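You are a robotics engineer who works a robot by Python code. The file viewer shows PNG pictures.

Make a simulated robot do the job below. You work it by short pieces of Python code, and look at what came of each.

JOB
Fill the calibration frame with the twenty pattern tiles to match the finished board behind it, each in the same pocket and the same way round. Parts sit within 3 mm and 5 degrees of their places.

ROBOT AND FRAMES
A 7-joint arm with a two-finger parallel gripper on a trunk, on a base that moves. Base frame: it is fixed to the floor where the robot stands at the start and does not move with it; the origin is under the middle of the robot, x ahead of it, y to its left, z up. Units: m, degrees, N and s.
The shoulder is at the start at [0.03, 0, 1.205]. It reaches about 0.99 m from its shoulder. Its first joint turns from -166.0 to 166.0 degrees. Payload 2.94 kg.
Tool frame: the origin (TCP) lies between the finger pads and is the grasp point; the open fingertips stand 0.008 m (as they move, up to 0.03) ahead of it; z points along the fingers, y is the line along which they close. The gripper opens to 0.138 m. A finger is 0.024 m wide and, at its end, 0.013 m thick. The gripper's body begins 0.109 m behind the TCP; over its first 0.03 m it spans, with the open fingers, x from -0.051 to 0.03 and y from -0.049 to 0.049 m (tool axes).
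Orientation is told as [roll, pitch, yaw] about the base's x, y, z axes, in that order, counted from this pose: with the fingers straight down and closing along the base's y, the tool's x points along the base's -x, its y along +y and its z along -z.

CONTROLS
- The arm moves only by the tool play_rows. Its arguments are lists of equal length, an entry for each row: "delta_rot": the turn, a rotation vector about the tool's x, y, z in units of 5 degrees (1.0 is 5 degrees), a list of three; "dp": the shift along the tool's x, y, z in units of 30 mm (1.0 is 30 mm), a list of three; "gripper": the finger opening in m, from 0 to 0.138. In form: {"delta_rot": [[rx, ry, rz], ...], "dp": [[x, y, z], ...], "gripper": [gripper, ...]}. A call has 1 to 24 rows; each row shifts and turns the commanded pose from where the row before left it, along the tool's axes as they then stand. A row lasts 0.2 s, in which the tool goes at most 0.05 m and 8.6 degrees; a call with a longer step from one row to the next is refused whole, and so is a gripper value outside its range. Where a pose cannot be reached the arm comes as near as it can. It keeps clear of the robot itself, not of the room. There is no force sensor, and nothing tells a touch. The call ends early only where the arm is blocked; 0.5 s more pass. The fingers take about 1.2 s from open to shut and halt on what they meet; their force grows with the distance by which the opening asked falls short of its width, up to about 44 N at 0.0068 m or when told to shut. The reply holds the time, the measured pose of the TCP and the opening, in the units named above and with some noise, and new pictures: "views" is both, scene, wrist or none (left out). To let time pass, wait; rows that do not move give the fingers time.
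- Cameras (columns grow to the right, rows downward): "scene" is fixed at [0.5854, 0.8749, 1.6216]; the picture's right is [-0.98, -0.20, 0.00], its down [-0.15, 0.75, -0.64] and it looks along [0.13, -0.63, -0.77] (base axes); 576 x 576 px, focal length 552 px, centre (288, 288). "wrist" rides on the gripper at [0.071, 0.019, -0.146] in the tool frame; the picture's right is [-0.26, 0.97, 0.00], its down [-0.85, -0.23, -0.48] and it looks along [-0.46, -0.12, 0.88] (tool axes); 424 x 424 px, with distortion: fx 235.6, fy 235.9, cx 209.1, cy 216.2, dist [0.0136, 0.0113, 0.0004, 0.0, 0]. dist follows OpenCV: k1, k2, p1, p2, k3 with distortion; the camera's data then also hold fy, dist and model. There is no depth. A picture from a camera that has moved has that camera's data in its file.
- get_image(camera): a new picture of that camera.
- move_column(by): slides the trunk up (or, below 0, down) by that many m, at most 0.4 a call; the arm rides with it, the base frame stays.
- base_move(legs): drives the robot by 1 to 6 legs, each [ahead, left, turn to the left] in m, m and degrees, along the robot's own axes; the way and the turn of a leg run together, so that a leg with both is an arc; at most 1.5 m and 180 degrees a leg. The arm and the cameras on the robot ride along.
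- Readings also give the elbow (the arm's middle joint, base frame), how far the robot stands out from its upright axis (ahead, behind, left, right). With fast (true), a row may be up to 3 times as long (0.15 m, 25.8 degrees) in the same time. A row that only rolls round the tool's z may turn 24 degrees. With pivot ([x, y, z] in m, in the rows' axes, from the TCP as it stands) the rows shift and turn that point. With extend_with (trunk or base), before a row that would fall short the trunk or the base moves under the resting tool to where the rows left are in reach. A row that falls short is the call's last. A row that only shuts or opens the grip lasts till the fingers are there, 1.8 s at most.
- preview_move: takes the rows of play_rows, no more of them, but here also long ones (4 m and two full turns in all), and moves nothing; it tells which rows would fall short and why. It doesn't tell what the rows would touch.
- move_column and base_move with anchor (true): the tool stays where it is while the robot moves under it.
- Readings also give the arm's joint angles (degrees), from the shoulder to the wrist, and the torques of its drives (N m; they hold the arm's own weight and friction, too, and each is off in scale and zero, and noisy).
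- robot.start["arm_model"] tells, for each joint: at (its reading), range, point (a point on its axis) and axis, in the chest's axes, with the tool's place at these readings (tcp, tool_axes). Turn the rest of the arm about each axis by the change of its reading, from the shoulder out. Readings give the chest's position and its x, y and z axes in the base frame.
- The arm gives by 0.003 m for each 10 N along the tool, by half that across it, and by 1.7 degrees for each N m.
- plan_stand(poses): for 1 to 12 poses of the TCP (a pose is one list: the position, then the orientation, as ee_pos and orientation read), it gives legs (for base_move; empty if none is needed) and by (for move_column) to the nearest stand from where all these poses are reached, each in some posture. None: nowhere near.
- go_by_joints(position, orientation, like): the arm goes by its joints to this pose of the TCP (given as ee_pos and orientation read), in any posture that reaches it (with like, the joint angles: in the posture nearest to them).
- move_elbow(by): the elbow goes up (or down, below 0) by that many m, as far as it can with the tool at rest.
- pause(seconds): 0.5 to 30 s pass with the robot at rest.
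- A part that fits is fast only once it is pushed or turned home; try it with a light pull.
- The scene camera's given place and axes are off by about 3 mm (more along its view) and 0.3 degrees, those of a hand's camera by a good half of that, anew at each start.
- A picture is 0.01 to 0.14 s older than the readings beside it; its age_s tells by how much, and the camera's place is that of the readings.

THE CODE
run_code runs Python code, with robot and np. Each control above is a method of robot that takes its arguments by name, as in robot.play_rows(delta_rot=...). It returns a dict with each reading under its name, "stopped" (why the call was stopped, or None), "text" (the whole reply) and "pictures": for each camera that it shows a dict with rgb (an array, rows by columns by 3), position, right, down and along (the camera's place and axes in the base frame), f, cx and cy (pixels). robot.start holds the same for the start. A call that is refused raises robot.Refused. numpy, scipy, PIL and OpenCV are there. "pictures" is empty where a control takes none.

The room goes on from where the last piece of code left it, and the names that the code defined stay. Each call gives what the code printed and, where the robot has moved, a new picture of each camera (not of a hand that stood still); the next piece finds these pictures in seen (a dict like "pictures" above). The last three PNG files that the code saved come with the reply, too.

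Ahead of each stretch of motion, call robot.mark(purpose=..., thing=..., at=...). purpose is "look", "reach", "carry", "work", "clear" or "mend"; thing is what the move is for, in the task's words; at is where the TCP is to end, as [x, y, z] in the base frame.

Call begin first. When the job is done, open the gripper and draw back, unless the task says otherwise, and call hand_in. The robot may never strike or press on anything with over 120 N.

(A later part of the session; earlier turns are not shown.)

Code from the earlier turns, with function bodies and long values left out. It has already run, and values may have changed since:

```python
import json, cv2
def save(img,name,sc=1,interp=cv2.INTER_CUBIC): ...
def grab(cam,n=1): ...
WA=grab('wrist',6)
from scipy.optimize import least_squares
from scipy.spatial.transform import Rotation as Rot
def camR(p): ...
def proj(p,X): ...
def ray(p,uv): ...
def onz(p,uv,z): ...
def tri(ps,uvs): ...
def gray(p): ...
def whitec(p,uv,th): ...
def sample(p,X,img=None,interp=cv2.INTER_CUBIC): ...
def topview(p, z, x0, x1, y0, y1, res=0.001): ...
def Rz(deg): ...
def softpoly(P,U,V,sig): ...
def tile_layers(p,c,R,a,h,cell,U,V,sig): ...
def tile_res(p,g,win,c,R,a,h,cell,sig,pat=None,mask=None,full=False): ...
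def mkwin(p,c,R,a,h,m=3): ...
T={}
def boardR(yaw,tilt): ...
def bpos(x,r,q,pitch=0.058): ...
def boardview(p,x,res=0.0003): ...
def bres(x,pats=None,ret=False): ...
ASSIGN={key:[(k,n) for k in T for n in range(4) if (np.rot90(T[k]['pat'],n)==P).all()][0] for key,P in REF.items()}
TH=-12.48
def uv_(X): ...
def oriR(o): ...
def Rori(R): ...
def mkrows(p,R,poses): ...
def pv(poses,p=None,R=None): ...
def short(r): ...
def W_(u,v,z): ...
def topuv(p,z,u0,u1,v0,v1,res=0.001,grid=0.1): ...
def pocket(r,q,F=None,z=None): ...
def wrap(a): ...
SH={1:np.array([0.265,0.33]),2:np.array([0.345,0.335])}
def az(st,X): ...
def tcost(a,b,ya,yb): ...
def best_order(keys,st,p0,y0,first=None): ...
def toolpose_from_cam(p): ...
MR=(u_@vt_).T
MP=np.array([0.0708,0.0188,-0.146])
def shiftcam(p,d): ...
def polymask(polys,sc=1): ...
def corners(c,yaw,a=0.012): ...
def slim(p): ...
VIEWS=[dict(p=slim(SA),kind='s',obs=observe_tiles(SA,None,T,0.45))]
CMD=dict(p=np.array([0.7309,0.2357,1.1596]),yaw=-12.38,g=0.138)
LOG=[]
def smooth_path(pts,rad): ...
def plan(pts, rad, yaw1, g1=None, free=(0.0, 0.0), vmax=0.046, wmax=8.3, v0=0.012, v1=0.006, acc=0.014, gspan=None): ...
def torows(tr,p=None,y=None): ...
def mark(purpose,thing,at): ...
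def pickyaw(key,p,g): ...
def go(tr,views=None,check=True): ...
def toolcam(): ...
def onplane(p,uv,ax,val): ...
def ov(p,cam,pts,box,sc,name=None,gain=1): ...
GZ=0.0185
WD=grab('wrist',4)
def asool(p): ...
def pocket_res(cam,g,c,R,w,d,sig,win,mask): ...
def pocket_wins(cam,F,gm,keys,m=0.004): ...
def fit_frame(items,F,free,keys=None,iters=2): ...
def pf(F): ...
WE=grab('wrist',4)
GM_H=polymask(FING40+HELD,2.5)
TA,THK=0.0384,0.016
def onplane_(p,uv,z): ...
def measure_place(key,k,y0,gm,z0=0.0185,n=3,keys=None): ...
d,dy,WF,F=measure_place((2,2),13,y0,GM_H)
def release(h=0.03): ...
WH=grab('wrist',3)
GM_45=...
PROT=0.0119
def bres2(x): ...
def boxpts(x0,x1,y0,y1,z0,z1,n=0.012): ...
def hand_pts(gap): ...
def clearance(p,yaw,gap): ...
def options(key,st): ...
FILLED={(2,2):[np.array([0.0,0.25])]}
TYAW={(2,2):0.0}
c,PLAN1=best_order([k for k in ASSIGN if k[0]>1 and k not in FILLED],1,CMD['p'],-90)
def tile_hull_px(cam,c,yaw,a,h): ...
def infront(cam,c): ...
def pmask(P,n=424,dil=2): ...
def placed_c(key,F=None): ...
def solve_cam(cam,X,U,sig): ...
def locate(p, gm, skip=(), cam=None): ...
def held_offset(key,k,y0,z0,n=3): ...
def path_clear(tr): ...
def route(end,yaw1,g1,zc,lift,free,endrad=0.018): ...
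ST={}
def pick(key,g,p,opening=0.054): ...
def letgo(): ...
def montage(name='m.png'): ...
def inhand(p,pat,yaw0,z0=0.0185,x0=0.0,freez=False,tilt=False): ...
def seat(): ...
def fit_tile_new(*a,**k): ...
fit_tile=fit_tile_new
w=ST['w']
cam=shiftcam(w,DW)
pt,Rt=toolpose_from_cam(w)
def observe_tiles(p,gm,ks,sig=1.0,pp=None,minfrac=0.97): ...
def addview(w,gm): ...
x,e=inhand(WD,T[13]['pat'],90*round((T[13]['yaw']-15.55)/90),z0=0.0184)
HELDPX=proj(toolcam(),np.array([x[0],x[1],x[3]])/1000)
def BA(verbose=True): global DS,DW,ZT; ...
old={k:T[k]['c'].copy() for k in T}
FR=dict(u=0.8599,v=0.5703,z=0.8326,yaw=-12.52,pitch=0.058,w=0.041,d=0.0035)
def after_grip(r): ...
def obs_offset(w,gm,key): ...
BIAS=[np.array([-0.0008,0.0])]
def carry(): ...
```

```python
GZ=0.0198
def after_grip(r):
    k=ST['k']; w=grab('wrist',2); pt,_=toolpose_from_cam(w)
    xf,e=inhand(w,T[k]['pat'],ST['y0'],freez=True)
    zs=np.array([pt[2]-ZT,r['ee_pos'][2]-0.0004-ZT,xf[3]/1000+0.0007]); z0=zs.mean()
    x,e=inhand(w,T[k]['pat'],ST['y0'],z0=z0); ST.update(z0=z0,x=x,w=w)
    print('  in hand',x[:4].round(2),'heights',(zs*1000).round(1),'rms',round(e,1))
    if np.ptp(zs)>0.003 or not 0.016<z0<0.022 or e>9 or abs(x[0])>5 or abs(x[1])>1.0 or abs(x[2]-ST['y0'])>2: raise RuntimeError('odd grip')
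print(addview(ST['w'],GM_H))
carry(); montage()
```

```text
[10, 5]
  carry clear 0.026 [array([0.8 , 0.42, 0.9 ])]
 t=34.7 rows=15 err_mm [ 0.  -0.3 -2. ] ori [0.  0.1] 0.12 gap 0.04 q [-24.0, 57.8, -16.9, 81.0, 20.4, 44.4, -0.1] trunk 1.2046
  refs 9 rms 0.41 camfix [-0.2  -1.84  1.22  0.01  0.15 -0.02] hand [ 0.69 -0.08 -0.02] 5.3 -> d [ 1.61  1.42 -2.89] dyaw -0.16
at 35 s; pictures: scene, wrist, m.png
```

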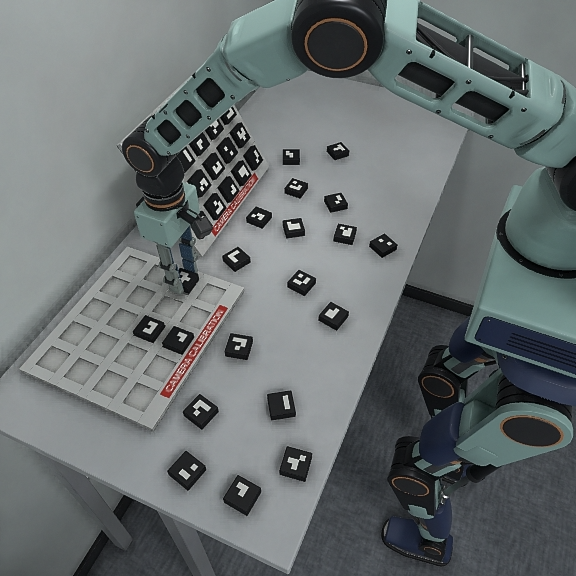

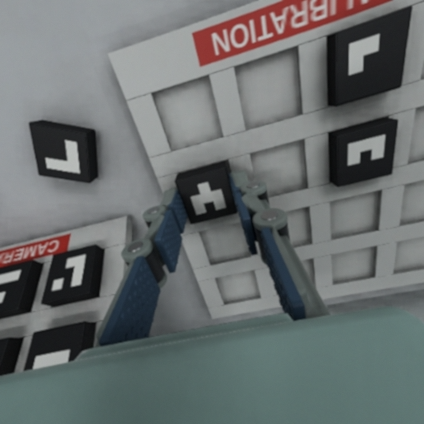

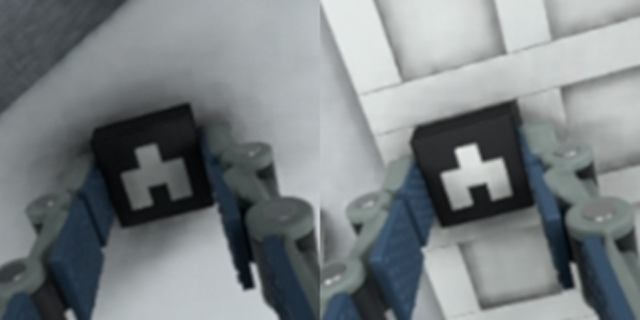

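```python
w=ST['m']['p']; cam,dx,res,tobs=locate(w,GM_H,skip=[ST['key']]); print({k:v.round(2).tolist() for k,v in res.items()})
def frameview(cam,name='f.png',F=None):
    F=F or FR; res=0.0003
    im=topuv(cam,F['z'],0.72,1.0,0.40,0.73,res,0); im=np.clip((im.astype(float)-70)*2.2,0,255).astype(np.uint8).copy()
    for key in ASSIGN:
        for X in corners(pocket(*key,F),F['yaw'],F['w']/2):
            c=uv_(X); cv2.circle(im,(int(round((0.73-c[1])/res)),int(round((1.0-c[0])/res))),2,(255,0,0),-1)
    save(im,name)
frameview(cam)
```

```text
{(0, 2): [-0.24, 0.07], (0, 4): [-0.04, 0.07], (1, 2): [-0.43, -0.17], (1, 4): [1.04, -0.33], (2, 3): [-0.43, -0.23], (3, 3): [-0.5, 0.22], (3, 4): [-0.22, 0.26], (2, 2): [0.18, -0.44], (3, 2): [0.84, 0.16]}
at 35 s; pictures: f.png
```

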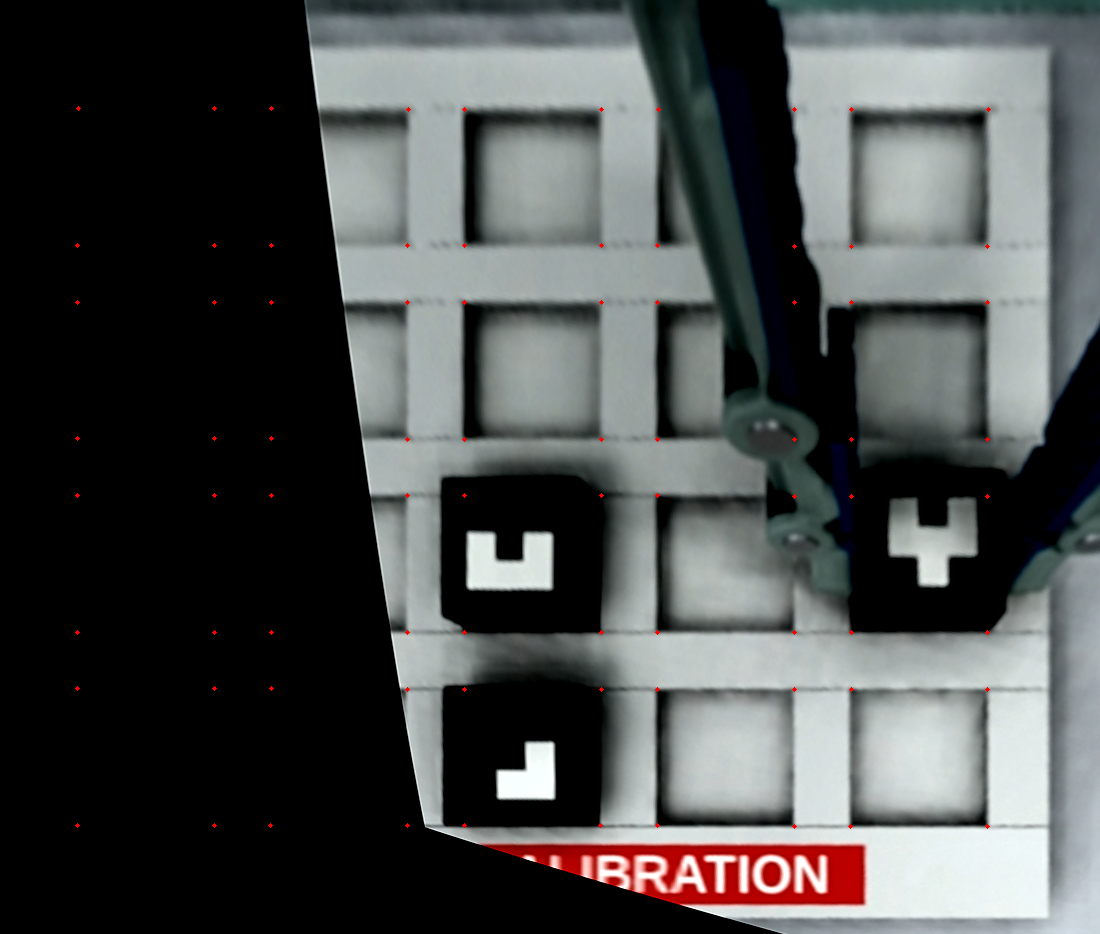

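```python
def seat():
    m=ST['m']; d=m['d']; key=ST['key']
    if m['n']<3 or m['rms']>0.55 or m['e']>10 or np.hypot(*d[:2])>0.004 or abs(m['dy'])>2 or not -0.010<d[2]<-0.0025: raise RuntimeError('odd hover')
    y=CMD['yaw']+m['dy']*0.7; p=CMD['p'].copy()
    tg=p+[d[0],d[1],d[2]-0.0043]; mid=p+[d[0],d[1],min(0,d[2]+0.0038)]
    mark('carry','pattern tile',tg)
    r=go([(mid,y,0.033),(mid+(tg-mid)*0.4,y,0.033),(tg,y,0.033)])
    ST['m2']=m=held_offset(key,ST['k'],ST['y0'],ST['z0'],n=2); print('  torque change',(np.array(r['joint torques'])-ST['tq']).round(1))
    if m['d'][2]<0.0015 or np.abs(uv_(m['d'])[:2]).max()>0.0016: raise RuntimeError('not seated')
seat(); letgo(); montage()
```

```text
t=35.7 rows=3 err_mm [ 1.1  1.1 -0.7] ori [0.  0.2] 0.13 gap 0.04 q [-24.0, 58.6, -16.7, 80.3, 20.5, 44.3, 0.2] trunk 1.2046
  refs 9 rms 0.32 camfix [ 0.34 -1.19  0.13  0.01  0.12  0.01] hand [ 0.66 -0.08  0.  ] 3.4 -> d [ 0.31 -0.62  2.75] dyaw -0.11
  torque change [-0.1  0.4  0.  -1.4  0.  -0.3 -0. ]
 t=37.2 rows=4 err_mm [ 0.   0.8 -0.5] ori [0.  0.1] 0.13 gap 0.0447 q [-24.5, 55.3, -17.4, 81.0, 19.6, 46.7, 0.8] trunk 1.2045
  placed (2, 4) offset [0.15 0.58] held said [-0.31  0.62] yaw -0.24 proud 13.8 rms 10.2
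at 37 s; pictures: scene, wrist, m.png
```

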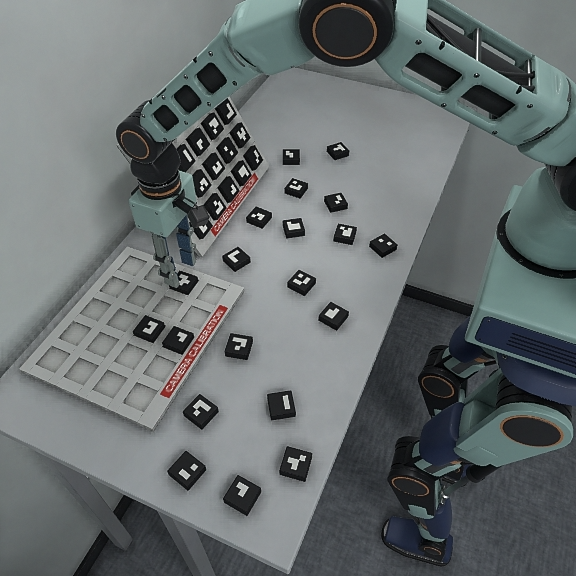

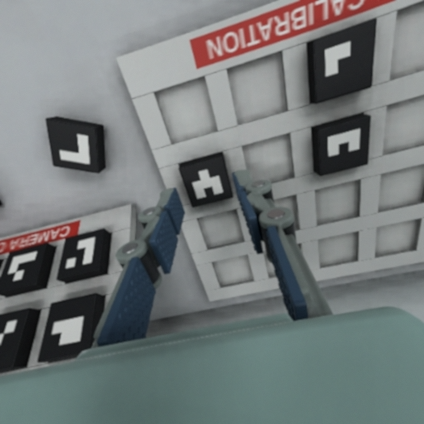

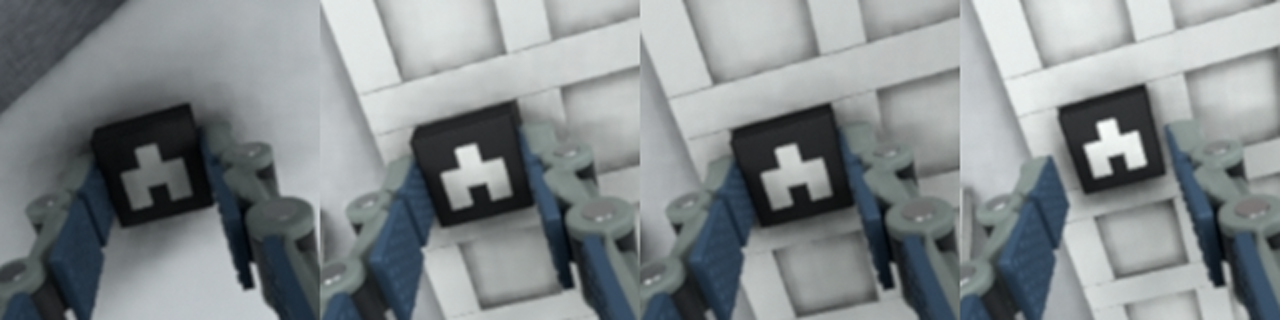

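```python
from scipy.sparse import lil_matrix
FV=[]; HELDOFF={(2,2):np.array([-0.06,0.45]),(3,2):np.array([-0.18,0.33]),(2,4):np.array([-0.31,0.62])}
def add_fview(w,gm,skip=(),filled=None):
    global FILLED
    keep=FILLED
    if filled is not None: FILLED={k:v for k,v in keep.items() if k in filled}
    try:
        cam,dx,res,tobs=locate(w,gm,skip=skip); obs=[]
        for key,r_ in res.items():
            if key not in tobs: obs.append((key,0,proj(cam,pocket(*key,FR))-r_,0.35))
        for key,(uv,_) in tobs.items(): obs.append((key,1,uv,0.25))
    finally: FILLED=keep
    c0=slim(shiftcam(w,DW)); FV.append(dict(cam=c0,obs=obs,x=dx))
def frameBA(verbose=True):
    global PROT
    ks=list(FILLED); n=len(FV); o=1+2*len(ks)
    def mk(cam,x):
        q=dict(cam); q['position']=cam['position']+x[:3]/1000; Rn=Rot.from_rotvec(x[3:],degrees=True).as_matrix()@camR(cam).T
        q['right'],q['down'],q['along']=Rn.T; return q
    PK={key:pocket(*key,FR) for key in ASSIGN}
    def f(x):
        res=[[(x[0]-11.9)/0.7],(x[1:o]-np.concatenate([HELDOFF[k] for k in ks]))/0.5]
        for i,v in enumerate(FV):
            xx=x[o+6*i:o+6*i+6]
            X=np.array([PK[key]+(np.r_[x[1+2*ks.index(key):3+2*ks.index(key)],x[0]]/1000 if t else 0) for key,t,_,_ in v['obs']])
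            res.append(((proj(mk(v['cam'],xx),X)-np.array([a[2] for a in v['obs']]))/np.array([a[3] for a in v['obs']])[:,None]).ravel()); res.append(xx/[3,3,1.0,.12,.12,.6])
        return np.concatenate(res)
    x0=np.r_[PROT*1000,np.concatenate([np.mean(FILLED[k],0) for k in ks]),np.concatenate([v['x'] for v in FV])]
    m=len(f(x0)); S=lil_matrix((m,len(x0)),dtype=int); S[:,:o]=1; row=o
    for i,v in enumerate(FV):
        l=2*len(v['obs'])+6; S[row:row+l,o+6*i:o+6*i+6]=1; row+=l
    from scipy.optimize._numdiff import approx_derivative,group_columns
    gr=group_columns(S); x=x0.copy()
    for it in range(4):
        r0=f(x); J=approx_derivative(f,x,method='2-point',abs_step=1e-3,f0=r0,sparsity=(S,gr)).toarray()
        wgt=1/np.sqrt(1+(r0/2)**2); x=x-np.linalg.solve((J.T*wgt)@J,(J.T*wgt)@r0)
    PROT=x[0]/1000
    for i,k in enumerate(ks): FILLED[k]=[x[1+2*i:3+2*i].copy()]
    for i,v in enumerate(FV): v['x']=x[o+6*i:o+6*i+6].copy()
    if verbose: print('  PROT',round(x[0],2),'rms',round(np.sqrt(np.mean(f(x)**2)),2),{k:FILLED[k][0].round(1).tolist() for k in ks})
add_fview(WH,GM_45,filled=[(2,2)]); add_fview(ST['m']['p'],GM_H,skip=[(2,4)],filled=[(2,2),(3,2)]); add_fview(ST['w3'],GM_45)
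add_fview(VIEWS[7]['p'],GM_45,filled=[(2,2),(3,2)])
frameBA()
def letgo():
    key=ST['key']; add_fview(ST['m']['p'],GM_H,skip=[key])
    HELDOFF[key]=-ST['m2']['d'][:2]*1000; FILLED[key]=[HELDOFF[key]]; TYAW[key]=0.0
    release(); w=grab('wrist',2); ST['w3']=w
    cam,dx,res,tobs=locate(w,GM_45,skip=[key])
    o=(onz(cam,tobs[key][0],FR['z']+PROT)-pocket(*key,FR))[:2]*1000; FILLED[key].append(o); TYAW[key]=tobs[key][1]-FR['yaw']
    print('  placed',key,'offset',o.round(2),'held said',HELDOFF[key].round(2),'yaw',round(TYAW[key],2))
    if np.hypot(*o)>2 or abs(TYAW[key])>2.5 or np.hypot(*(o-HELDOFF[key]))>1.3: raise RuntimeError('odd result')
    add_fview(w,GM_45,skip=[key]); frameBA(False)
BA(False)
```

```text
PROT 11.43 rms 0.54 {(2, 2): [0.2, 0.0], (3, 2): [-0.7, -0.4], (2, 4): [0.1, 0.4]}
  DS [ 0.08  2.15 -0.72 -0.02 -0.18 -0.12] DW [ 1.59  0.16 -1.89 -0.11  0.04  0.14] ZT 837.3 rms px 0.087
at 37 s; pictures: none, as the robot has not moved
```

```python
def carry():
    key,p,x=ST['key'],ST['p'],ST['x']; yw=FR['yaw']+p
    hov=pocket(*key,FR)-oriR([0,0,yw])@np.array([x[0]/1000,0,0]); hov[2]=FR['z']+0.006+THK+ST['z0']
    b=np.mean(BIAS[-5:],0)*0.6; hov[:2]+=b
    tr,c,via=route(hov,yw,0.033,0.904,0.03,(0.015,0.018),0.015)
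    print('  carry clear',round(c,3),via)
    mark('carry','pattern tile',hov-[0,0,0.010]); r=go(tr)
    if not 0.038<r['finger_gap']<0.042: raise RuntimeError('gap %s'%r['finger_gap'])
    ST['m']=held_offset(key,ST['k'],ST['y0'],ST['z0']); ST['tq']=r['joint torques']; BIAS.append(b+ST['m']['d'][:2])
def do(item,**kw):
    try:
        pick(*item,**kw); carry(); seat(); letgo()
    finally:
        if 'w' in ST: montage()
do(PLAN1[2])
```

```text
tile 7 -> (2, 1) reach clear 0.026 [array([0.76, 0.42, 0.9 ])]
 t=40.4 rows=10 err_mm [ 1.1  1.3 -0.4] ori [ 0.1 -0.1] 0.0 gap 0.04 q [-1.4, 53.0, -15.5, 94.5, 21.8, 35.5, -20.0] trunk 1.2046
  in hand [-0.76  0.07 -0.72 18.25] heights [18.4 18.7 17.7] rms 3.1
  carry clear 0.027 [array([0.78, 0.42, 0.9 ])]
 t=43.6 rows=14 err_mm [-0.6  1.  -1.1] ori [-0.2 -0.2] -0.18 gap 0.04 q [-26.2, 65.2, 4.4, 61.5, -4.7, 53.3, -58.8] trunk 1.2044
  refs 8 rms 0.15 camfix [ 0.65 -2.42  0.71 -0.01 -0.06 -0.08] hand [-0.84  0.12 -0.35] 3.5 -> d [ 0.25  0.42 -3.74] dyaw 0.46
 t=44.5 rows=3 err_mm [ 0.2 -0.2 -1. ] ori [ 0.  -0.3] 0.0 gap 0.04 q [-26.2, 66.2, 4.5, 60.9, -4.9, 53.0, -59.3] trunk 1.2044
  refs 8 rms 0.12 camfix [ 0.19 -0.52 -0.39 -0.01  0.   -0.07] hand [-0.88  0.12 -0.26] 3.4 -> d [-0.06  0.27  4.02] dyaw -0.15
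  torque change [ 0.9  1.5 -0.4  0.5 -0.1 -0.1 -0.1]
 t=46.2 rows=4 err_mm [-0.5  0.3 -0.2] ori [-0.1 -0.2] 0.0 gap 0.045 q [-26.2, 63.0, 4.6, 61.7, -5.0, 55.3, -59.0] trunk 1.2044
  placed (2, 1) offset [-0.02 -0.58] held said [ 0.06 -0.27] yaw -0.17
at 46 s; pictures: scene, wrist, m.png
```

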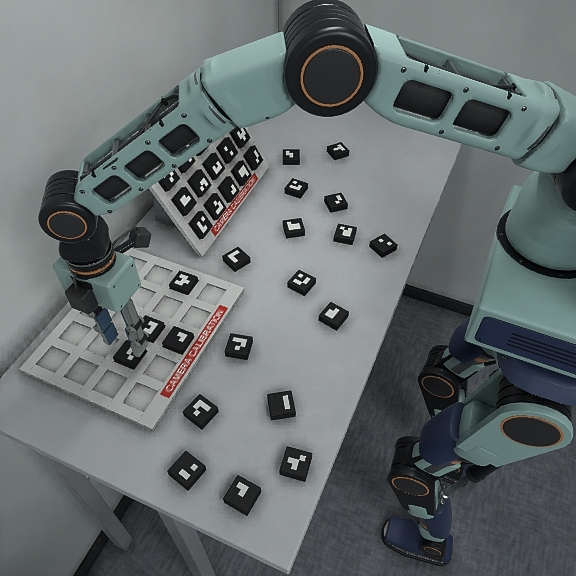

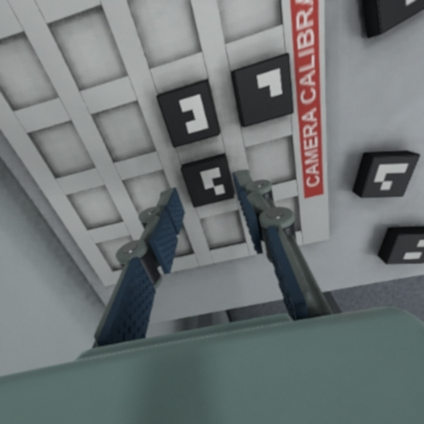

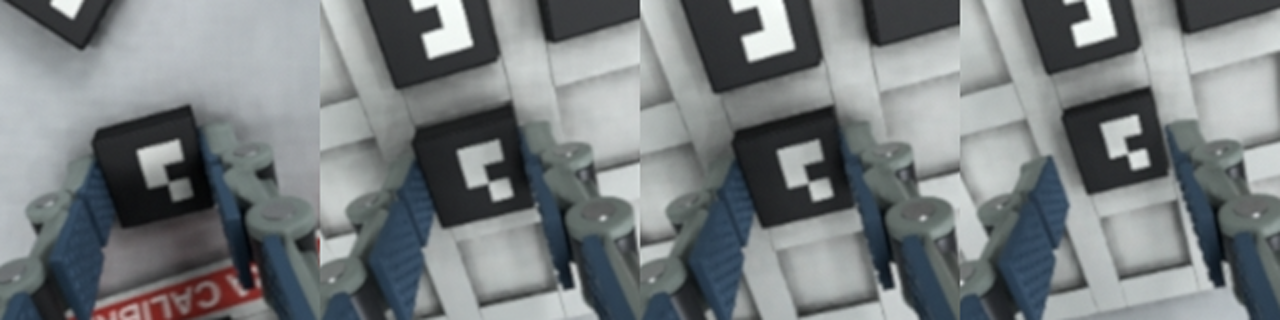

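```python
do(PLAN1[3]); do(PLAN1[4])
```

```text
tile 8 -> (3, 3) reach clear 0.041 []
 t=50.2 rows=14 err_mm [-0.4 -2.5 -0.1] ori [-0.2 -0.2] -0.08 gap 0.0401 q [21.0, 45.7, 10.8, 111.3, -18.3, 24.6, -122.4] trunk 1.206
  in hand [ -1.81  -0.16 -90.24  18.02] heights [17.6 19.  17.4] rms 2.5
  carry clear 0.059 []
 t=54.4 rows=18 err_mm [ 1.7 -0.2  0.2] ori [-0.2 -0.1] 0.22 gap 0.0401 q [-33.1, 52.7, -17.5, 91.7, 22.0, 38.9, 4.9] trunk 1.204
  refs 7 rms 0.11 camfix [-0.82 -0.95  0.74 -0.   -0.05 -0.  ] hand [ -1.76  -0.14 -90.28] 3.9 -> d [-0.05  1.56 -4.95] dyaw -0.02
 t=55.4 rows=3 err_mm [-0.4 -0.1  0.8] ori [-0.2 -0.1] 0.33 gap 0.0401 q [-33.1, 53.7, -17.1, 91.5, 22.2, 38.1, 5.0] trunk 1.2041
  refs 7 rms 0.1 camfix [-0.91 -0.08 -0.61  0.    0.01  0.04] hand [ -1.93  -0.13 -90.34] 7.4 -> d [ 0.64 -0.46  3.85] dyaw 0.06
  torque change [ 0.4  1.8  0.6  0.8  0.1 -0.  -0.1]
 t=56.8 rows=4 err_mm [-0.   0.7  0.3] ori [-0.2 -0.1] 0.33 gap 0.045 q [-34.6, 50.5, -19.1, 92.4, 22.5, 40.7, 4.7] trunk 1.2044
  placed (3, 3) offset [-0.8  0.7] held said [-0.64  0.46] yaw -0.34
tile 10 -> (2, 3) reach clear 0.091 []
 t=60.6 rows=13 err_mm [-0.4 -1.9 -0.6] ori [ 0.1 -0.1] -0.11 gap 0.0401 q [25.8, 36.0, 0.6, 142.3, -7.0, 1.8, -77.3] trunk 1.2044
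  in hand [ -2.29  -0.24 -90.32  17.74] heights [16.9 18.5 17.8] rms 2.0
  carry clear 0.085 []
 t=65.0 rows=20 err_mm [-0.8  0.6 -2.8] ori [ 0.  -0.1] -0.08 gap 0.0401 q [-41.4, 65.2, -38.3, 76.4, 44.3, 53.5, 83.1] trunk 1.204
  refs 9 rms 0.09 camfix [ 1.24  1.49 -0.14 -0.02 -0.09  0.05] hand [ -2.3   -0.27 -90.4 ] 3.6 -> d [ 0.11 -0.53 -3.11] dyaw 0.34
 t=65.9 rows=3 err_mm [-0.3 -0.2 -0.8] ori [0. 0.] -0.22 gap 0.0401 q [-41.0, 65.9, -37.9, 76.2, 44.5, 53.0, 82.8] trunk 1.204
  refs 9 rms 0.1 camfix [-0.58  0.25 -1.21 -0.02 -0.06  0.01] hand [ -2.27  -0.28 -90.44] 3.8 -> d [-0.07  0.4   3.58] dyaw 0.23
  torque change [ 0.  -0.2 -0.2  0.7 -0.  -0.1  0. ]
 t=67.3 rows=4 err_mm [-0.8 -0.2  0.1] ori [0.1 0. ] -0.22 gap 0.0449 q [-41.7, 62.7, -39.1, 77.1, 42.9, 55.1, 83.4] trunk 1.204
  placed (2, 3) offset [ 0.01 -0.52] held said [ 0.07 -0.4 ] yaw 0.15
at 67 s; pictures: scene, wrist, m.png
```

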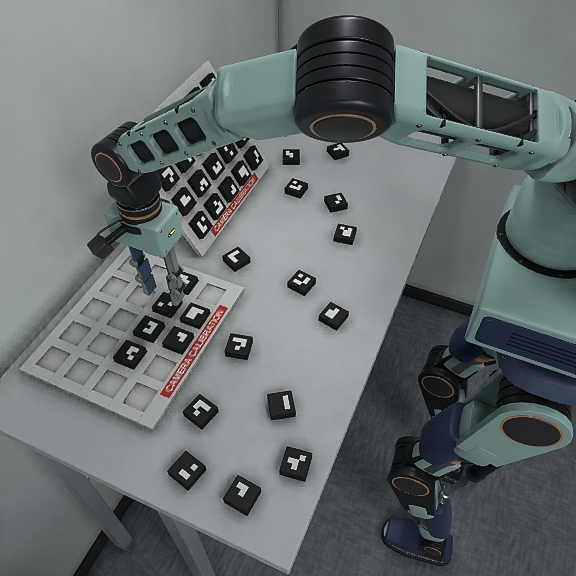

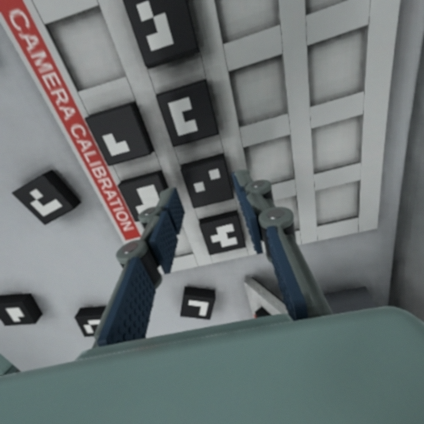

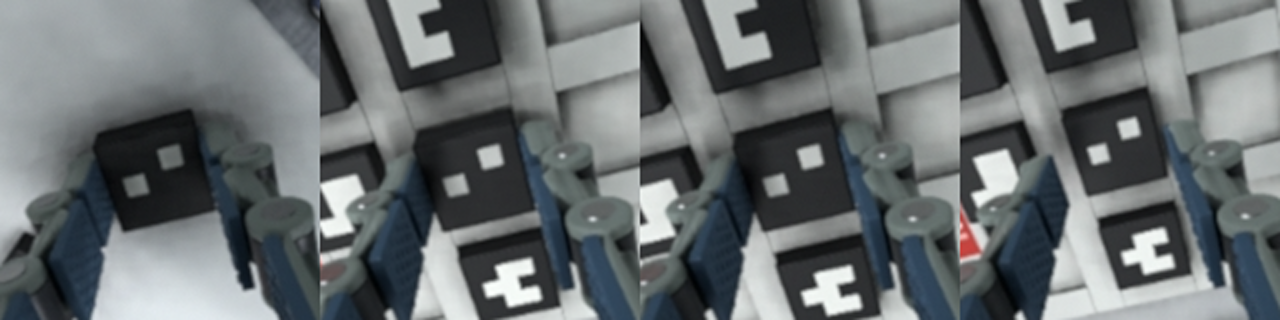

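```python
def carry():
    key,p,x=ST['key'],ST['p'],ST['x']; yw=FR['yaw']+p
    hov=pocket(*key,FR)-oriR([0,0,yw])@np.array([x[0]/1000,0,0]); hov[2]=FR['z']+0.0068+THK+ST['z0']
    b=np.mean(BIAS[-6:],0)*0.6; hov[:2]+=b
    tr,c,via=route(hov,yw,0.033,0.904,0.03,(0.015,0.018),0.015)
    print('  carry clear',round(c,3),via)
    mark('carry','pattern tile',hov-[0,0,0.0105]); r=go(tr)
    if not 0.038<r['finger_gap']<0.042: raise RuntimeError('gap %s'%r['finger_gap'])
    ST['m']=held_offset(key,ST['k'],ST['y0'],ST['z0']); ST['tq']=r['joint torques']; BIAS.append(b+ST['m']['d'][:2])
do(PLAN1[5]); do(PLAN1[6])
```

```text
tile 5 -> (3, 4) reach clear 0.028 [array([0.78, 0.42, 0.9 ])]
 t=71.3 rows=14 err_mm [-0.5 -0.4 -0.3] ori [-0.1  0.2] 0.07 gap 0.04 q [7.7, 47.2, -23.5, 113.9, 40.0, 27.3, -12.9] trunk 1.2053
  in hand [-0.69 -0.07 89.67 17.61] heights [17.1 18.8 17. ] rms 2.0
  carry clear 0.062 []
 t=74.1 rows=12 err_mm [ 0.1 -0.5 -0.5] ori [0.3 0.1] -0.28 gap 0.04 q [-27.5, 51.1, -17.6, 95.7, 23.6, 37.0, -2.7] trunk 1.2041
  refs 6 rms 0.1 camfix [-0.04 -0.28 -0.12 -0.01 -0.03 -0.02] hand [-0.7  -0.14 89.66] 4.2 -> d [ 0.6   0.36 -4.99] dyaw 0.46
 t=75.0 rows=3 err_mm [-0.1 -0.6 -0.7] ori [-0.1  0. ] -0.0 gap 0.04 q [-27.6, 52.2, -17.5, 95.2, 23.5, 36.2, -2.8] trunk 1.2041
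  refs 6 rms 0.12 camfix [-0.1  -1.89 -2.32 -0.06  0.01  0.04] hand [-0.63 -0.16 89.58] 3.9 -> d [0.1  0.45 3.98] dyaw -0.01
  torque change [-0.2  0.1  0.   0.7  0.  -0.3  0. ]
 t=76.5 rows=4 err_mm [-0.2  0.1 -0.3] ori [-0.1 -0.1] -0.0 gap 0.0449 q [-28.5, 48.7, -18.6, 96.2, 22.3, 38.7, -1.8] trunk 1.2041
  placed (3, 4) offset [ 0.13 -0.36] held said [-0.1  -0.45] yaw -0.73
tile 4 -> (3, 0) reach clear 0.047 []
 t=80.1 rows=12 err_mm [ 0.3 -1.1 -0.3] ori [-0.2  0.1] 0.22 gap 0.0401 q [11.4, 53.5, -16.2, 93.9, 22.1, 35.7, -37.8] trunk 1.206
  in hand [ 0.15 -0.2  -0.25 18.07] heights [17.3 18.8 18.1] rms 3.0
  carry clear 0.059 []
 t=83.9 rows=17 err_mm [ 0.8 -1.3  0.3] ori [0.1 0. ] -0.08 gap 0.0401 q [-46.2, 63.8, -19.4, 67.4, 22.2, 52.3, 23.5] trunk 1.2042
  refs 7 rms 0.1 camfix [-0.29  0.34 -0.7   0.02  0.   -0.09] hand [ 0.08 -0.18 -0.29] 4.7 -> d [-0.03  1.56 -5.7 ] dyaw 0.35
 t=84.9 rows=3 err_mm [ 0.8 -0.6  1.2] ori [0. 0.] 0.17 gap 0.0401 q [-46.1, 64.9, -19.1, 66.8, 22.2, 51.8, 23.3] trunk 1.2042
  refs 9 rms 0.1 camfix [-1.04  0.06 -0.12  0.   -0.06 -0.12] hand [ 0.04 -0.18 -0.26] 4.8 -> d [ 0.39 -0.45  3.69] dyaw -0.18
  torque change [-0.4  1.   0.   1.4  0.  -0.2  0. ]
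 t=86.4 rows=4 err_mm [-0.4 -0.8 -0.6] ori [0. 0.] 0.17 gap 0.0449 q [-46.5, 61.8, -19.5, 67.8, 21.4, 53.8, 23.7] trunk 1.2041
  placed (3, 0) offset [-0.29  0.47] held said [-0.39  0.45] yaw 0.07
at 86 s; pictures: scene, wrist, m.png
```

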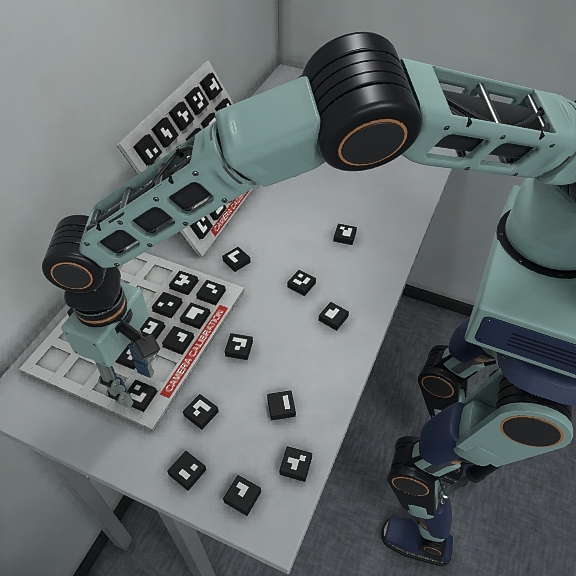

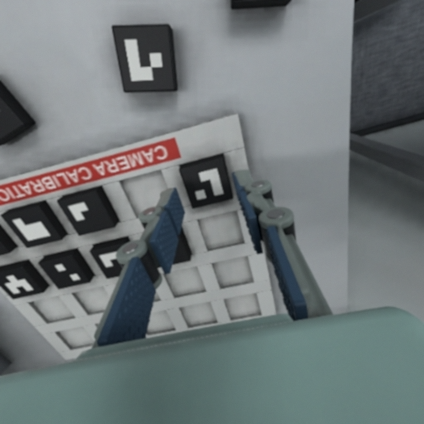

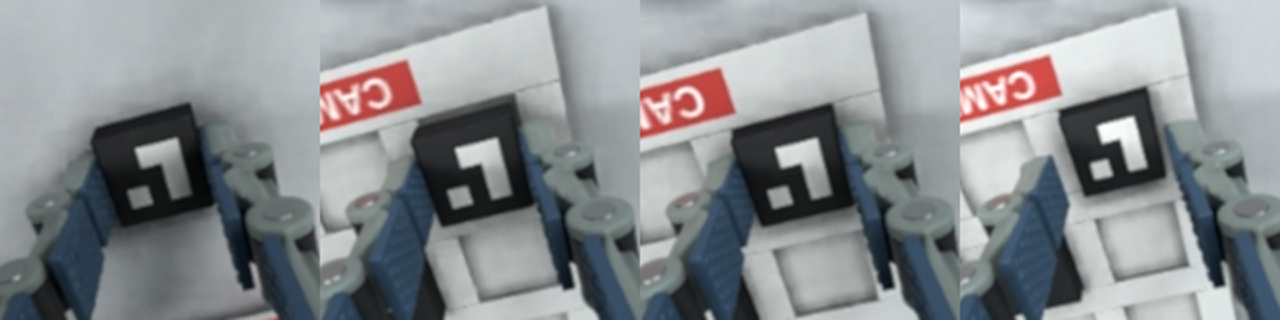

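```python
do(PLAN1[7]); do(PLAN1[8]); frameBA()
```

```text
tile 16 -> (3, 1) reach clear 0.243 []
 t=89.2 rows=7 err_mm [ 1.4 -1.7 -0.5] ori [ 0.1 -0.2] 0.25 gap 0.0401 q [-54.6, 54.9, -20.3, 92.4, 27.6, 37.7, 33.1] trunk 1.2046
  in hand [ 1.34 -0.17 -0.14 17.61] heights [17.3 18.6 17. ] rms 4.6
  carry clear 0.206 []
 t=92.0 rows=12 err_mm [-0.5 -0.3 -0.4] ori [0.2 0.2] 0.22 gap 0.0401 q [-53.4, 63.9, -37.4, 78.2, 43.7, 52.3, 94.8] trunk 1.2043
  refs 9 rms 0.12 camfix [ 0.48 -0.34  0.42 -0.02 -0.06 -0.13] hand [ 1.23 -0.15  0.11] 4.0 -> d [ 0.12 -0.5  -5.49] dyaw -0.24
 t=92.9 rows=3 err_mm [1.  0.3 1.2] ori [0.1 0.2] 0.39 gap 0.0401 q [-53.0, 64.9, -36.9, 77.6, 43.9, 51.8, 94.7] trunk 1.2043
  refs 9 rms 0.12 camfix [ 0.02 -1.57  0.49 -0.06 -0.02 -0.07] hand [ 1.24 -0.16  0.09] 4.1 -> d [-0.36 -0.18  3.69] dyaw -0.34
  torque change [ 0.3  1.  -0.2 -0.5 -0.  -0.4  0. ]
 t=94.3 rows=4 err_mm [-2.5 -0.2  1.1] ori [0.1 0.2] -0.01 gap 0.0449 q [-54.5, 62.3, -39.5, 78.8, 43.9, 54.4, 94.7] trunk 1.2042
  placed (3, 1) offset [ 0.13 -0.06] held said [0.36 0.18] yaw -0.24
tile 14 -> (2, 0) reach clear 0.176 []
 t=97.9 rows=12 err_mm [ 0.3 -1.3 -2.3] ori [0.  0.1] 0.13 gap 0.0401 q [-35.3, 38.4, -19.4, 140.0, 75.1, 12.4, 47.3] trunk 1.2061
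  in hand [ 0.14 -0.21 89.38 17.21] heights [17.3 16.8 17.5] rms 2.6
  carry clear 0.154 []
 t=101.1 rows=13 err_mm [-0.3  0.8  0.4] ori [0.2 0. ] -0.08 gap 0.0401 q [-47.6, 76.3, -38.7, 48.2, 41.6, 65.8, 107.2] trunk 1.2049
  refs 8 rms 0.05 camfix [ 0.81  0.13 -0.53  0.02  0.    0.1 ] hand [ 0.29 -0.19 89.51] 3.9 -> d [-0.79 -1.02 -5.49] dyaw 0.51
 t=101.9 rows=3 err_mm [-0.9  0.9  0.6] ori [ 0.2 -0.1] 0.06 gap 0.0401 q [-47.6, 76.8, -38.3, 48.6, 41.7, 64.8, 106.5] trunk 1.2049
  refs 8 rms 0.05 camfix [-0.65  1.72 -1.02  0.01 -0.01 -0.03] hand [ 0.32 -0.2  89.48] 4.0 -> d [ 0.49 -0.26  3.21] dyaw 0.09
  torque change [ 1.1  2.2 -0.1  0.7 -0.3  0.   0. ]
 t=103.5 rows=4 err_mm [-1.3  0.7 -0.7] ori [0.2 0. ] 0.06 gap 0.0448 q [-48.1, 73.8, -38.6, 50.3, 40.8, 66.3, 106.2] trunk 1.2049
  placed (2, 0) offset [-0.63 -0.16] held said [-0.49  0.26] yaw -0.1
  PROT 11.37 rms 0.38 {(2, 2): [0.3, 0.0], (3, 2): [-0.6, -0.4], (2, 4): [0.2, 0.3], (2, 1): [0.1, -0.6], (3, 3): [-0.6, 0.6], (2, 3): [0.0, -0.6], (3, 4): [0.1, -0.4], (3, 0): [-0.3, 0.3], (3, 1): [0.2, -0.0], (2, 0): [-0.6, -0.0]}
at 104 s; pictures: scene, wrist, m.png
```

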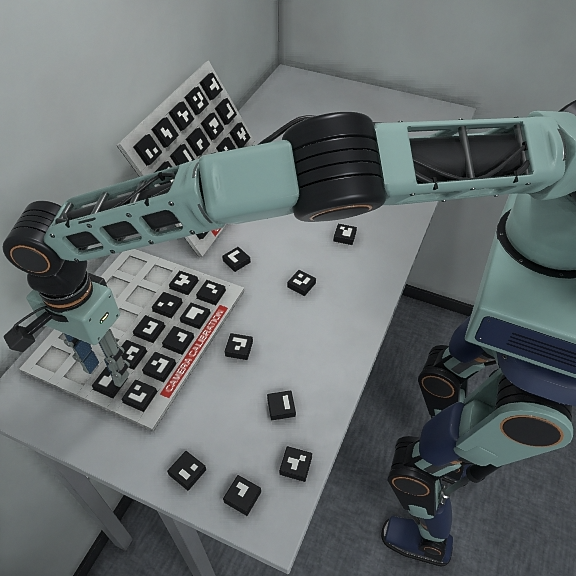

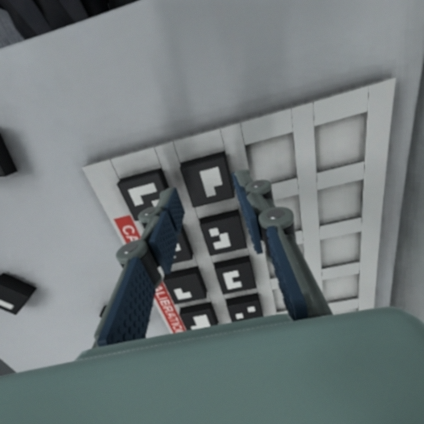

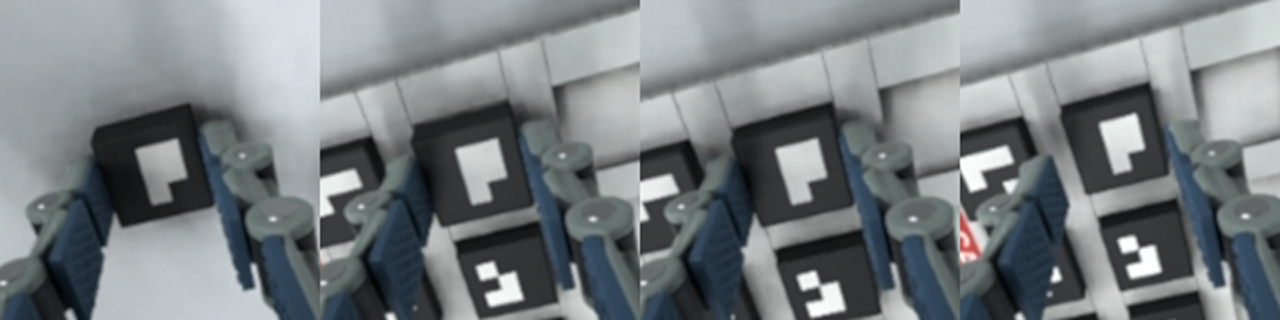

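```python
scam=VIEWS[0]['cam']
print('edge',[uv_(onz(scam,np.array(px)+0.5,0.821)).round(3) for px in((290,572),(400,300),(474,109))])
print('chest corners',[uv_(onz(scam,np.array(px)+0.5,1.064)).round(3) for px in((478,306),(512,188))], uv_(np.array(LOG[-1]['r']['chest position'])))
SH[2]=np.array([0.35,0.335])
def options(key,st):
    k,n=ASSIGN[key]; D=wrap(TH+90*n-T[k]['yaw']); out=[]
    for p in (0,-90,90):
        if clearance(pocket(*key,FR,0.863),TH+p,0.045)<0.02: continue
        for d in (D,D-360,D+360):
            if abs(d)>190: continue
            g=p-d
            if abs(az(st,T[k]['c'])-g)<150 and abs(az(st,pocket(*key))-p)<145 and clearance(T[k]['c']+[0,0,GZ],TH+g,0.054)>0.008: out.append((g,p))
    return out
for key in ASSIGN:
    if key[0]<2: print(key,ASSIGN[key][0],[(round(g),p) for g,p in options(key,2)],round(az(2,T[ASSIGN[key][0]]['c'])),np.linalg.norm(uv_(T[ASSIGN[key][0]]['c'])[:2]-SH[2]).round(3),np.linalg.norm(uv_(pocket(*key,FR))[:2]-SH[2]).round(3))
c,PLAN2=best_order([k for k in ASSIGN if k[0]<2],2,CMD['p'],-90); print(c)
for key,g,p in PLAN2: print(key,ASSIGN[key][0],round(g),p)
save(seen['scene']['rgb'][170:576,380:576],'l.png',2.6)
```

```text
edge [array([0.452, 0.819, 0.821]), array([0.452, 0.317, 0.821]), array([ 0.46 , -0.371,  0.821])]
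chest corners [array([0.337, 0.488, 1.064]), array([0.337, 0.235, 1.064])] [0.23729076 0.31983548 1.2049    ]
(0, 0) 18 [(-13, 0), (77, 90)] 55 0.516 0.693
(0, 1) 1 [(-65, 0), (-155, -90), (25, 90)] -35 0.559 0.665
(0, 2) 20 [(188, 0), (98, -90), (-82, 90)] 66 0.381 0.642
(0, 3) 12 [(-101, 0), (-11, 90)] 5 0.285 0.623
(0, 4) 2 [(-39, 0), (-129, -90)] -47 0.532 0.609
(1, 0) 15 [(-77, 0), (13, 90)] 31 0.382 0.643
(1, 1) 17 [(-56, 0), (34, 90)] 52 0.344 0.614
(1, 2) 19 [(175, 0), (85, -90)] 64 0.469 0.588
(1, 3) 9 [(-172, 0), (98, -90), (-82, 90)] -27 0.286 0.567
(1, 4) 11 [(65, -90)] 3 0.425 0.552
310.8246741232767
(1, 1) 17 -56 0
(1, 0) 15 13 90
(0, 0) 18 77 90
(1, 2) 19 85 -90
(1, 3) 9 -82 90
(1, 4) 11 65 -90
(0, 3) 12 -101 0
(0, 4) 2 -39 0
(0, 1) 1 25 90
(0, 2) 20 98 -90
at 104 s; pictures: l.png
```

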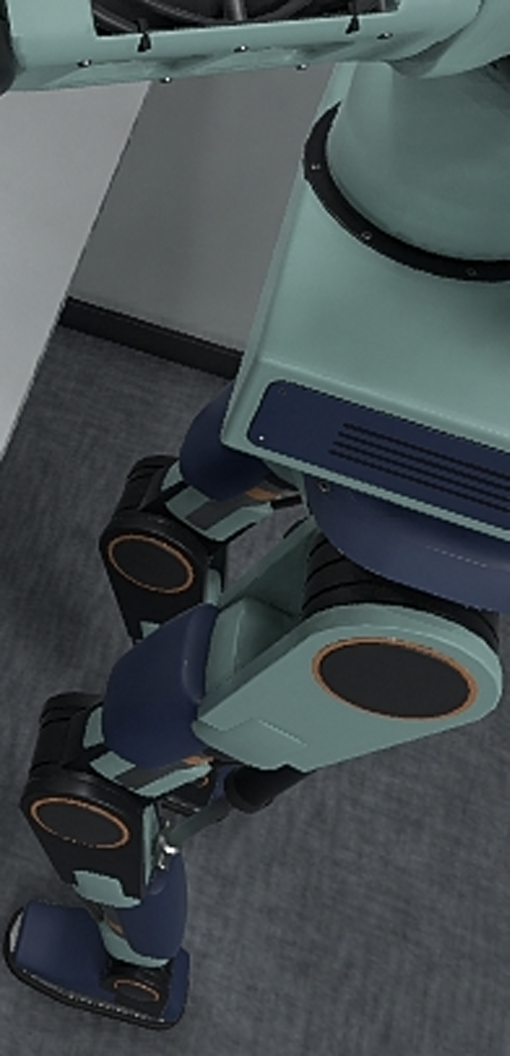

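```python
mark('reach','pattern tiles for the far rows',CMD['p'])
r=robot.base_move(legs=[[0.082,0.014,0.0]],anchor=True)
print(r['text']); print(uv_(np.array(r['chest position'])),(np.array(r['ee_pos'])-CMD['p'])*1000,CMD)
w=grab('wrist',2); cam,dx,res,tobs=locate(w,GM_45); tcam=toolcam()
Rt=camR(cam).T@camR(tcam); pt=cam['position']-Rt@tcam['position']; print(dx.round(2),((pt-CMD['p'])*1000).round(1),Rori(Rt),len(res))
```

```text
clock: 105.7
ee_pos: [0.9577, 0.4902, 0.8921]
orientation: [0.1, 0.0, -102.1]
finger_gap: 0.0448
joint angles: [-58.8, 62.9, -38.7, 77.4, 43.2, 54.5, 100.1]
joint torques: [1.87, -24.85, -4.26, -7.71, -0.1, 0.28, 0.03]
elbow: [0.6542, 0.4773, 1.3453]
trunk travel left (down, up): [-0.426, 0.028]
robot x, y, heading: [0.3846, 0.2577, -12.4]
stands out: [0.56, 0.283, 0.448, 0.283]
chest position: [0.3846, 0.2562, 1.2063]
chest axes: [[0.9768, -0.2142, -0.0004], [0.2142, 0.9768, 0.0002], [0.0003, -0.0003, 1.0]]
[0.32014796 0.33325798 1.2063    ] [-1.30583673  0.21345954 -0.72352113] {'p': array([0.95900584, 0.48998654, 0.89282352]), 'yaw': np.float64(-102.16243278961429), 'g': 0.045}
[-0.4   0.26 -0.3  -0.    0.01 -0.04] [ 0.2 -0.4 -2.2] [   0.14257527    0.13365839 -102.09778142] 9
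at 106 s; pictures: scene, wrist
```

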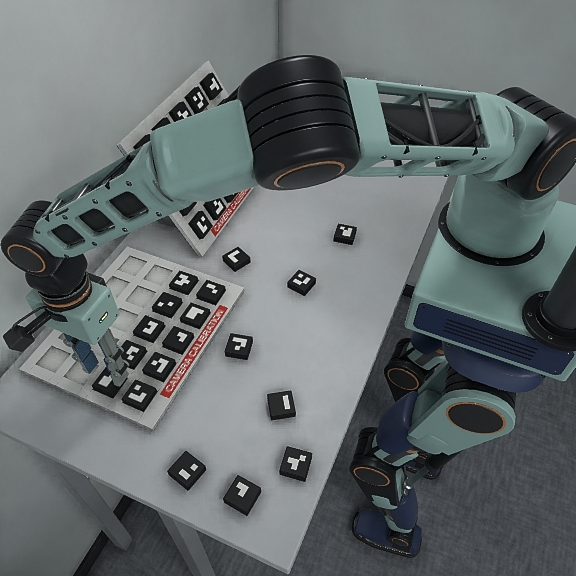

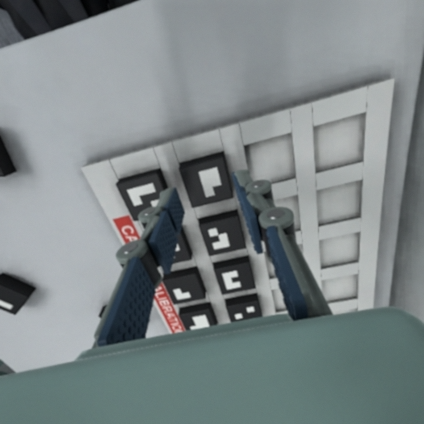

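```python
GZ=0.0208
do(PLAN2[0])
```

```text
tile 17 -> (1, 1) reach clear 0.188 []
 t=109.2 rows=11 err_mm [-1.7  1.2 -1.9] ori [0. 0.] -0.21 gap 0.0403 q [-68.2, 40.1, -17.8, 131.4, 49.5, 14.9, 62.0] trunk 1.2067
  in hand [-0.04 -0.12 89.78 17.57] heights [18.1 18.2 16.5] rms 3.5
  carry clear 0.094 []
 t=111.8 rows=11 err_mm [ 0.6  0.8 -2.4] ori [ 0.  -0.2] 0.22 gap 0.0403 q [-38.6, 62.4, -17.8, 70.6, 20.7, 49.9, 16.6] trunk 1.2061
  refs 9 rms 0.29 camfix [ 0.57 -1.93 -0.47  0.1   0.07  0.05] hand [ 0.07 -0.13 89.9 ] 2.4 -> d [-0.61  0.48 -4.58] dyaw -0.03
 t=112.8 rows=3 err_mm [0.3 1.1 0. ] ori [ 0.  -0.3] 0.14 gap 0.0403 q [-38.7, 63.0, -17.7, 70.9, 20.7, 48.9, 16.7] trunk 1.2061
  refs 8 rms 0.16 camfix [ 0.71 -0.08  0.28  0.04  0.05 -0.02] hand [-0.24 -0.15 89.55] 4.1 -> d [ 0.53 -0.08  3.81] dyaw 0.34
  torque change [-0.6  0.   1.   1.6  0.3  0.8  0. ]
 t=114.3 rows=4 err_mm [-1.1  0.3 -2.1] ori [ 0.  -0.3] 0.04 gap 0.0447 q [-39.1, 59.7, -18.1, 72.1, 20.0, 50.8, 17.0] trunk 1.2061
  placed (1, 1) offset [-0.74  0.11] held said [-0.53  0.08] yaw -0.54
at 114 s; pictures: scene, wrist, m.png
```

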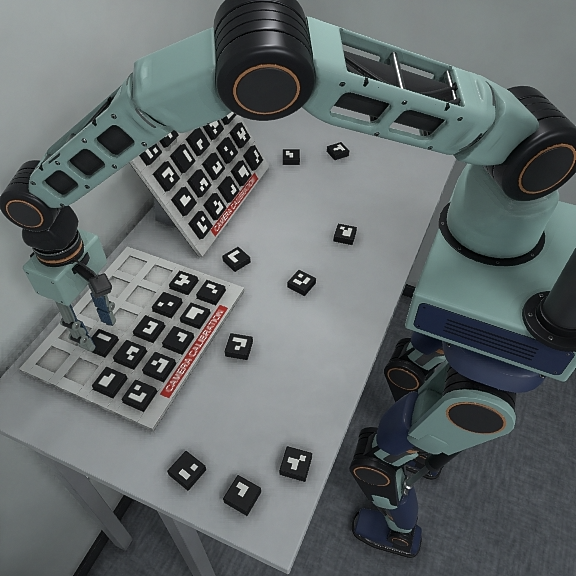

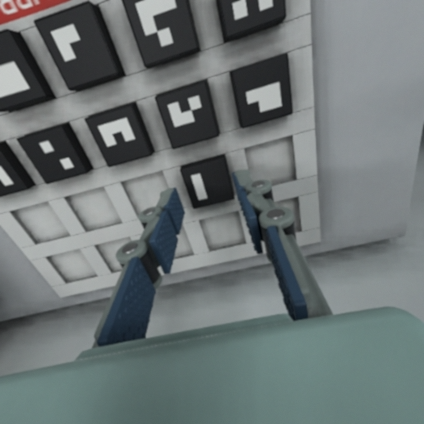

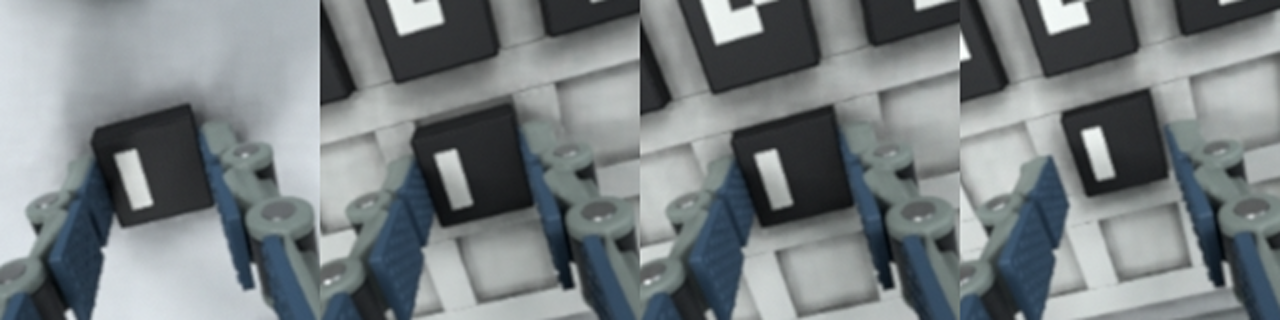

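```python
CMD['p'][2]-=0.0016; GZ=0.0202
do(PLAN2[1]); do(PLAN2[2])
```

```text
tile 15 -> (1, 0) reach clear 0.129 []
 t=117.5 rows=10 err_mm [-0.3  0.1 -0.2] ori [ 0.1 -0.2] 0.16 gap 0.04 q [-39.4, 40.6, -8.8, 124.8, 21.3, 15.8, -0.3] trunk 1.2051
  in hand [-0.55  0.16 -0.12 19.04] heights [19.1 19.3 18.7] rms 4.4
  carry clear 0.093 []
 t=120.3 rows=12 err_mm [ 0.6 -0.3  3.3] ori [-0.5 -0.1] -0.18 gap 0.04 q [-31.4, 64.9, 3.3, 61.2, -3.8, 53.6, -54.7] trunk 1.2055
  refs 7 rms 0.08 camfix [-0.23 -1.3  -0.21 -0.01  0.02 -0.02] hand [-0.58  0.18 -0.05] 3.6 -> d [ 0.17  1.81 -8.04] dyaw 0.14
 t=121.1 rows=3 err_mm [ 0.3 -0.6  2.7] ori [-0.2 -0.1] 0.22 gap 0.04 q [-31.4, 66.4, 3.4, 60.3, -4.0, 53.1, -55.0] trunk 1.2055
  refs 7 rms 0.09 camfix [ 0.15 -1.97  0.17 -0.01  0.01 -0.07] hand [-0.57  0.18 -0.08] 3.6 -> d [ 0.05 -0.11  3.83] dyaw -0.26
  torque change [ 0.7  0.7  0.5 -0.3  0.2  0.1 -0.1]
 t=122.5 rows=4 err_mm [-0.8  1.5  2.8] ori [-0.3 -0.2] 0.22 gap 0.0449 q [-31.4, 63.2, 3.6, 61.6, -4.0, 55.0, -54.8] trunk 1.2055
  placed (1, 0) offset [0.07 0.28] held said [-0.05  0.11] yaw 0.3
tile 18 -> (0, 0) reach clear 0.137 []
 t=125.9 rows=10 err_mm [-0.6 -0.2  1.3] ori [-0.1  0. ] 0.15 gap 0.0399 q [-55.7, 50.7, -0.8, 96.9, 1.0, 32.3, -22.9] trunk 1.2061
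  in hand [ -1.62   0.1  -90.19  19.67] heights [18.6 20.8 19.6] rms 2.8
  carry clear 0.042 []
 t=128.6 rows=11 err_mm [-1.7 -1.5  1. ] ori [-0.1 -0.2] -0.08 gap 0.0399 q [-28.8, 76.6, 4.4, 37.1, -4.6, 66.2, -58.1] trunk 1.2061
  refs 5 rms 0.07 camfix [-1.03 -1.08 -0.31 -0.02 -0.02 -0.09] hand [ -1.55   0.09 -90.35] 2.7 -> d [ 0.05  2.55 -5.98] dyaw 0.37
 t=129.3 rows=3 err_mm [-0.6  0.7  6.2] ori [-0.1 -0.4] 0.26 gap 0.0399 q [-29.0, 77.7, 4.6, 35.7, -4.7, 66.3, -58.5] trunk 1.2064
  refs 5 rms 0.08 camfix [ 1.34 -1.45  0.19 -0.01 -0.02 -0.1 ] hand [ -1.58   0.1  -90.28] 2.2 -> d [-0.18 -1.12 -1.14] dyaw -0.25
  torque change [ 0.   6.9  0.   3.2  0.1 -0.9 -0. ]
Traceback (most recent call last):
  File "code51", line 3, in <module>
    do(PLAN2[1]); do(PLAN2[2])
                  ~~^^^^^^^^^^
  File "code44", line 13, in do
    pick(*item,**kw); carry(); seat(); letgo()
                               ~~~~^^
  File "code42", line 10, in seat
    if m['d'][2]<0.0015 or np.abs(uv_(m['d'])[:2]).max()>0.0016: raise RuntimeError('not seated')
                                                                 ^^^^^^^^^^^^^^^^^^^^^^^^^^^^^^^^
RuntimeError: not seated
at 129 s; pictures: scene, wrist, m.png
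```

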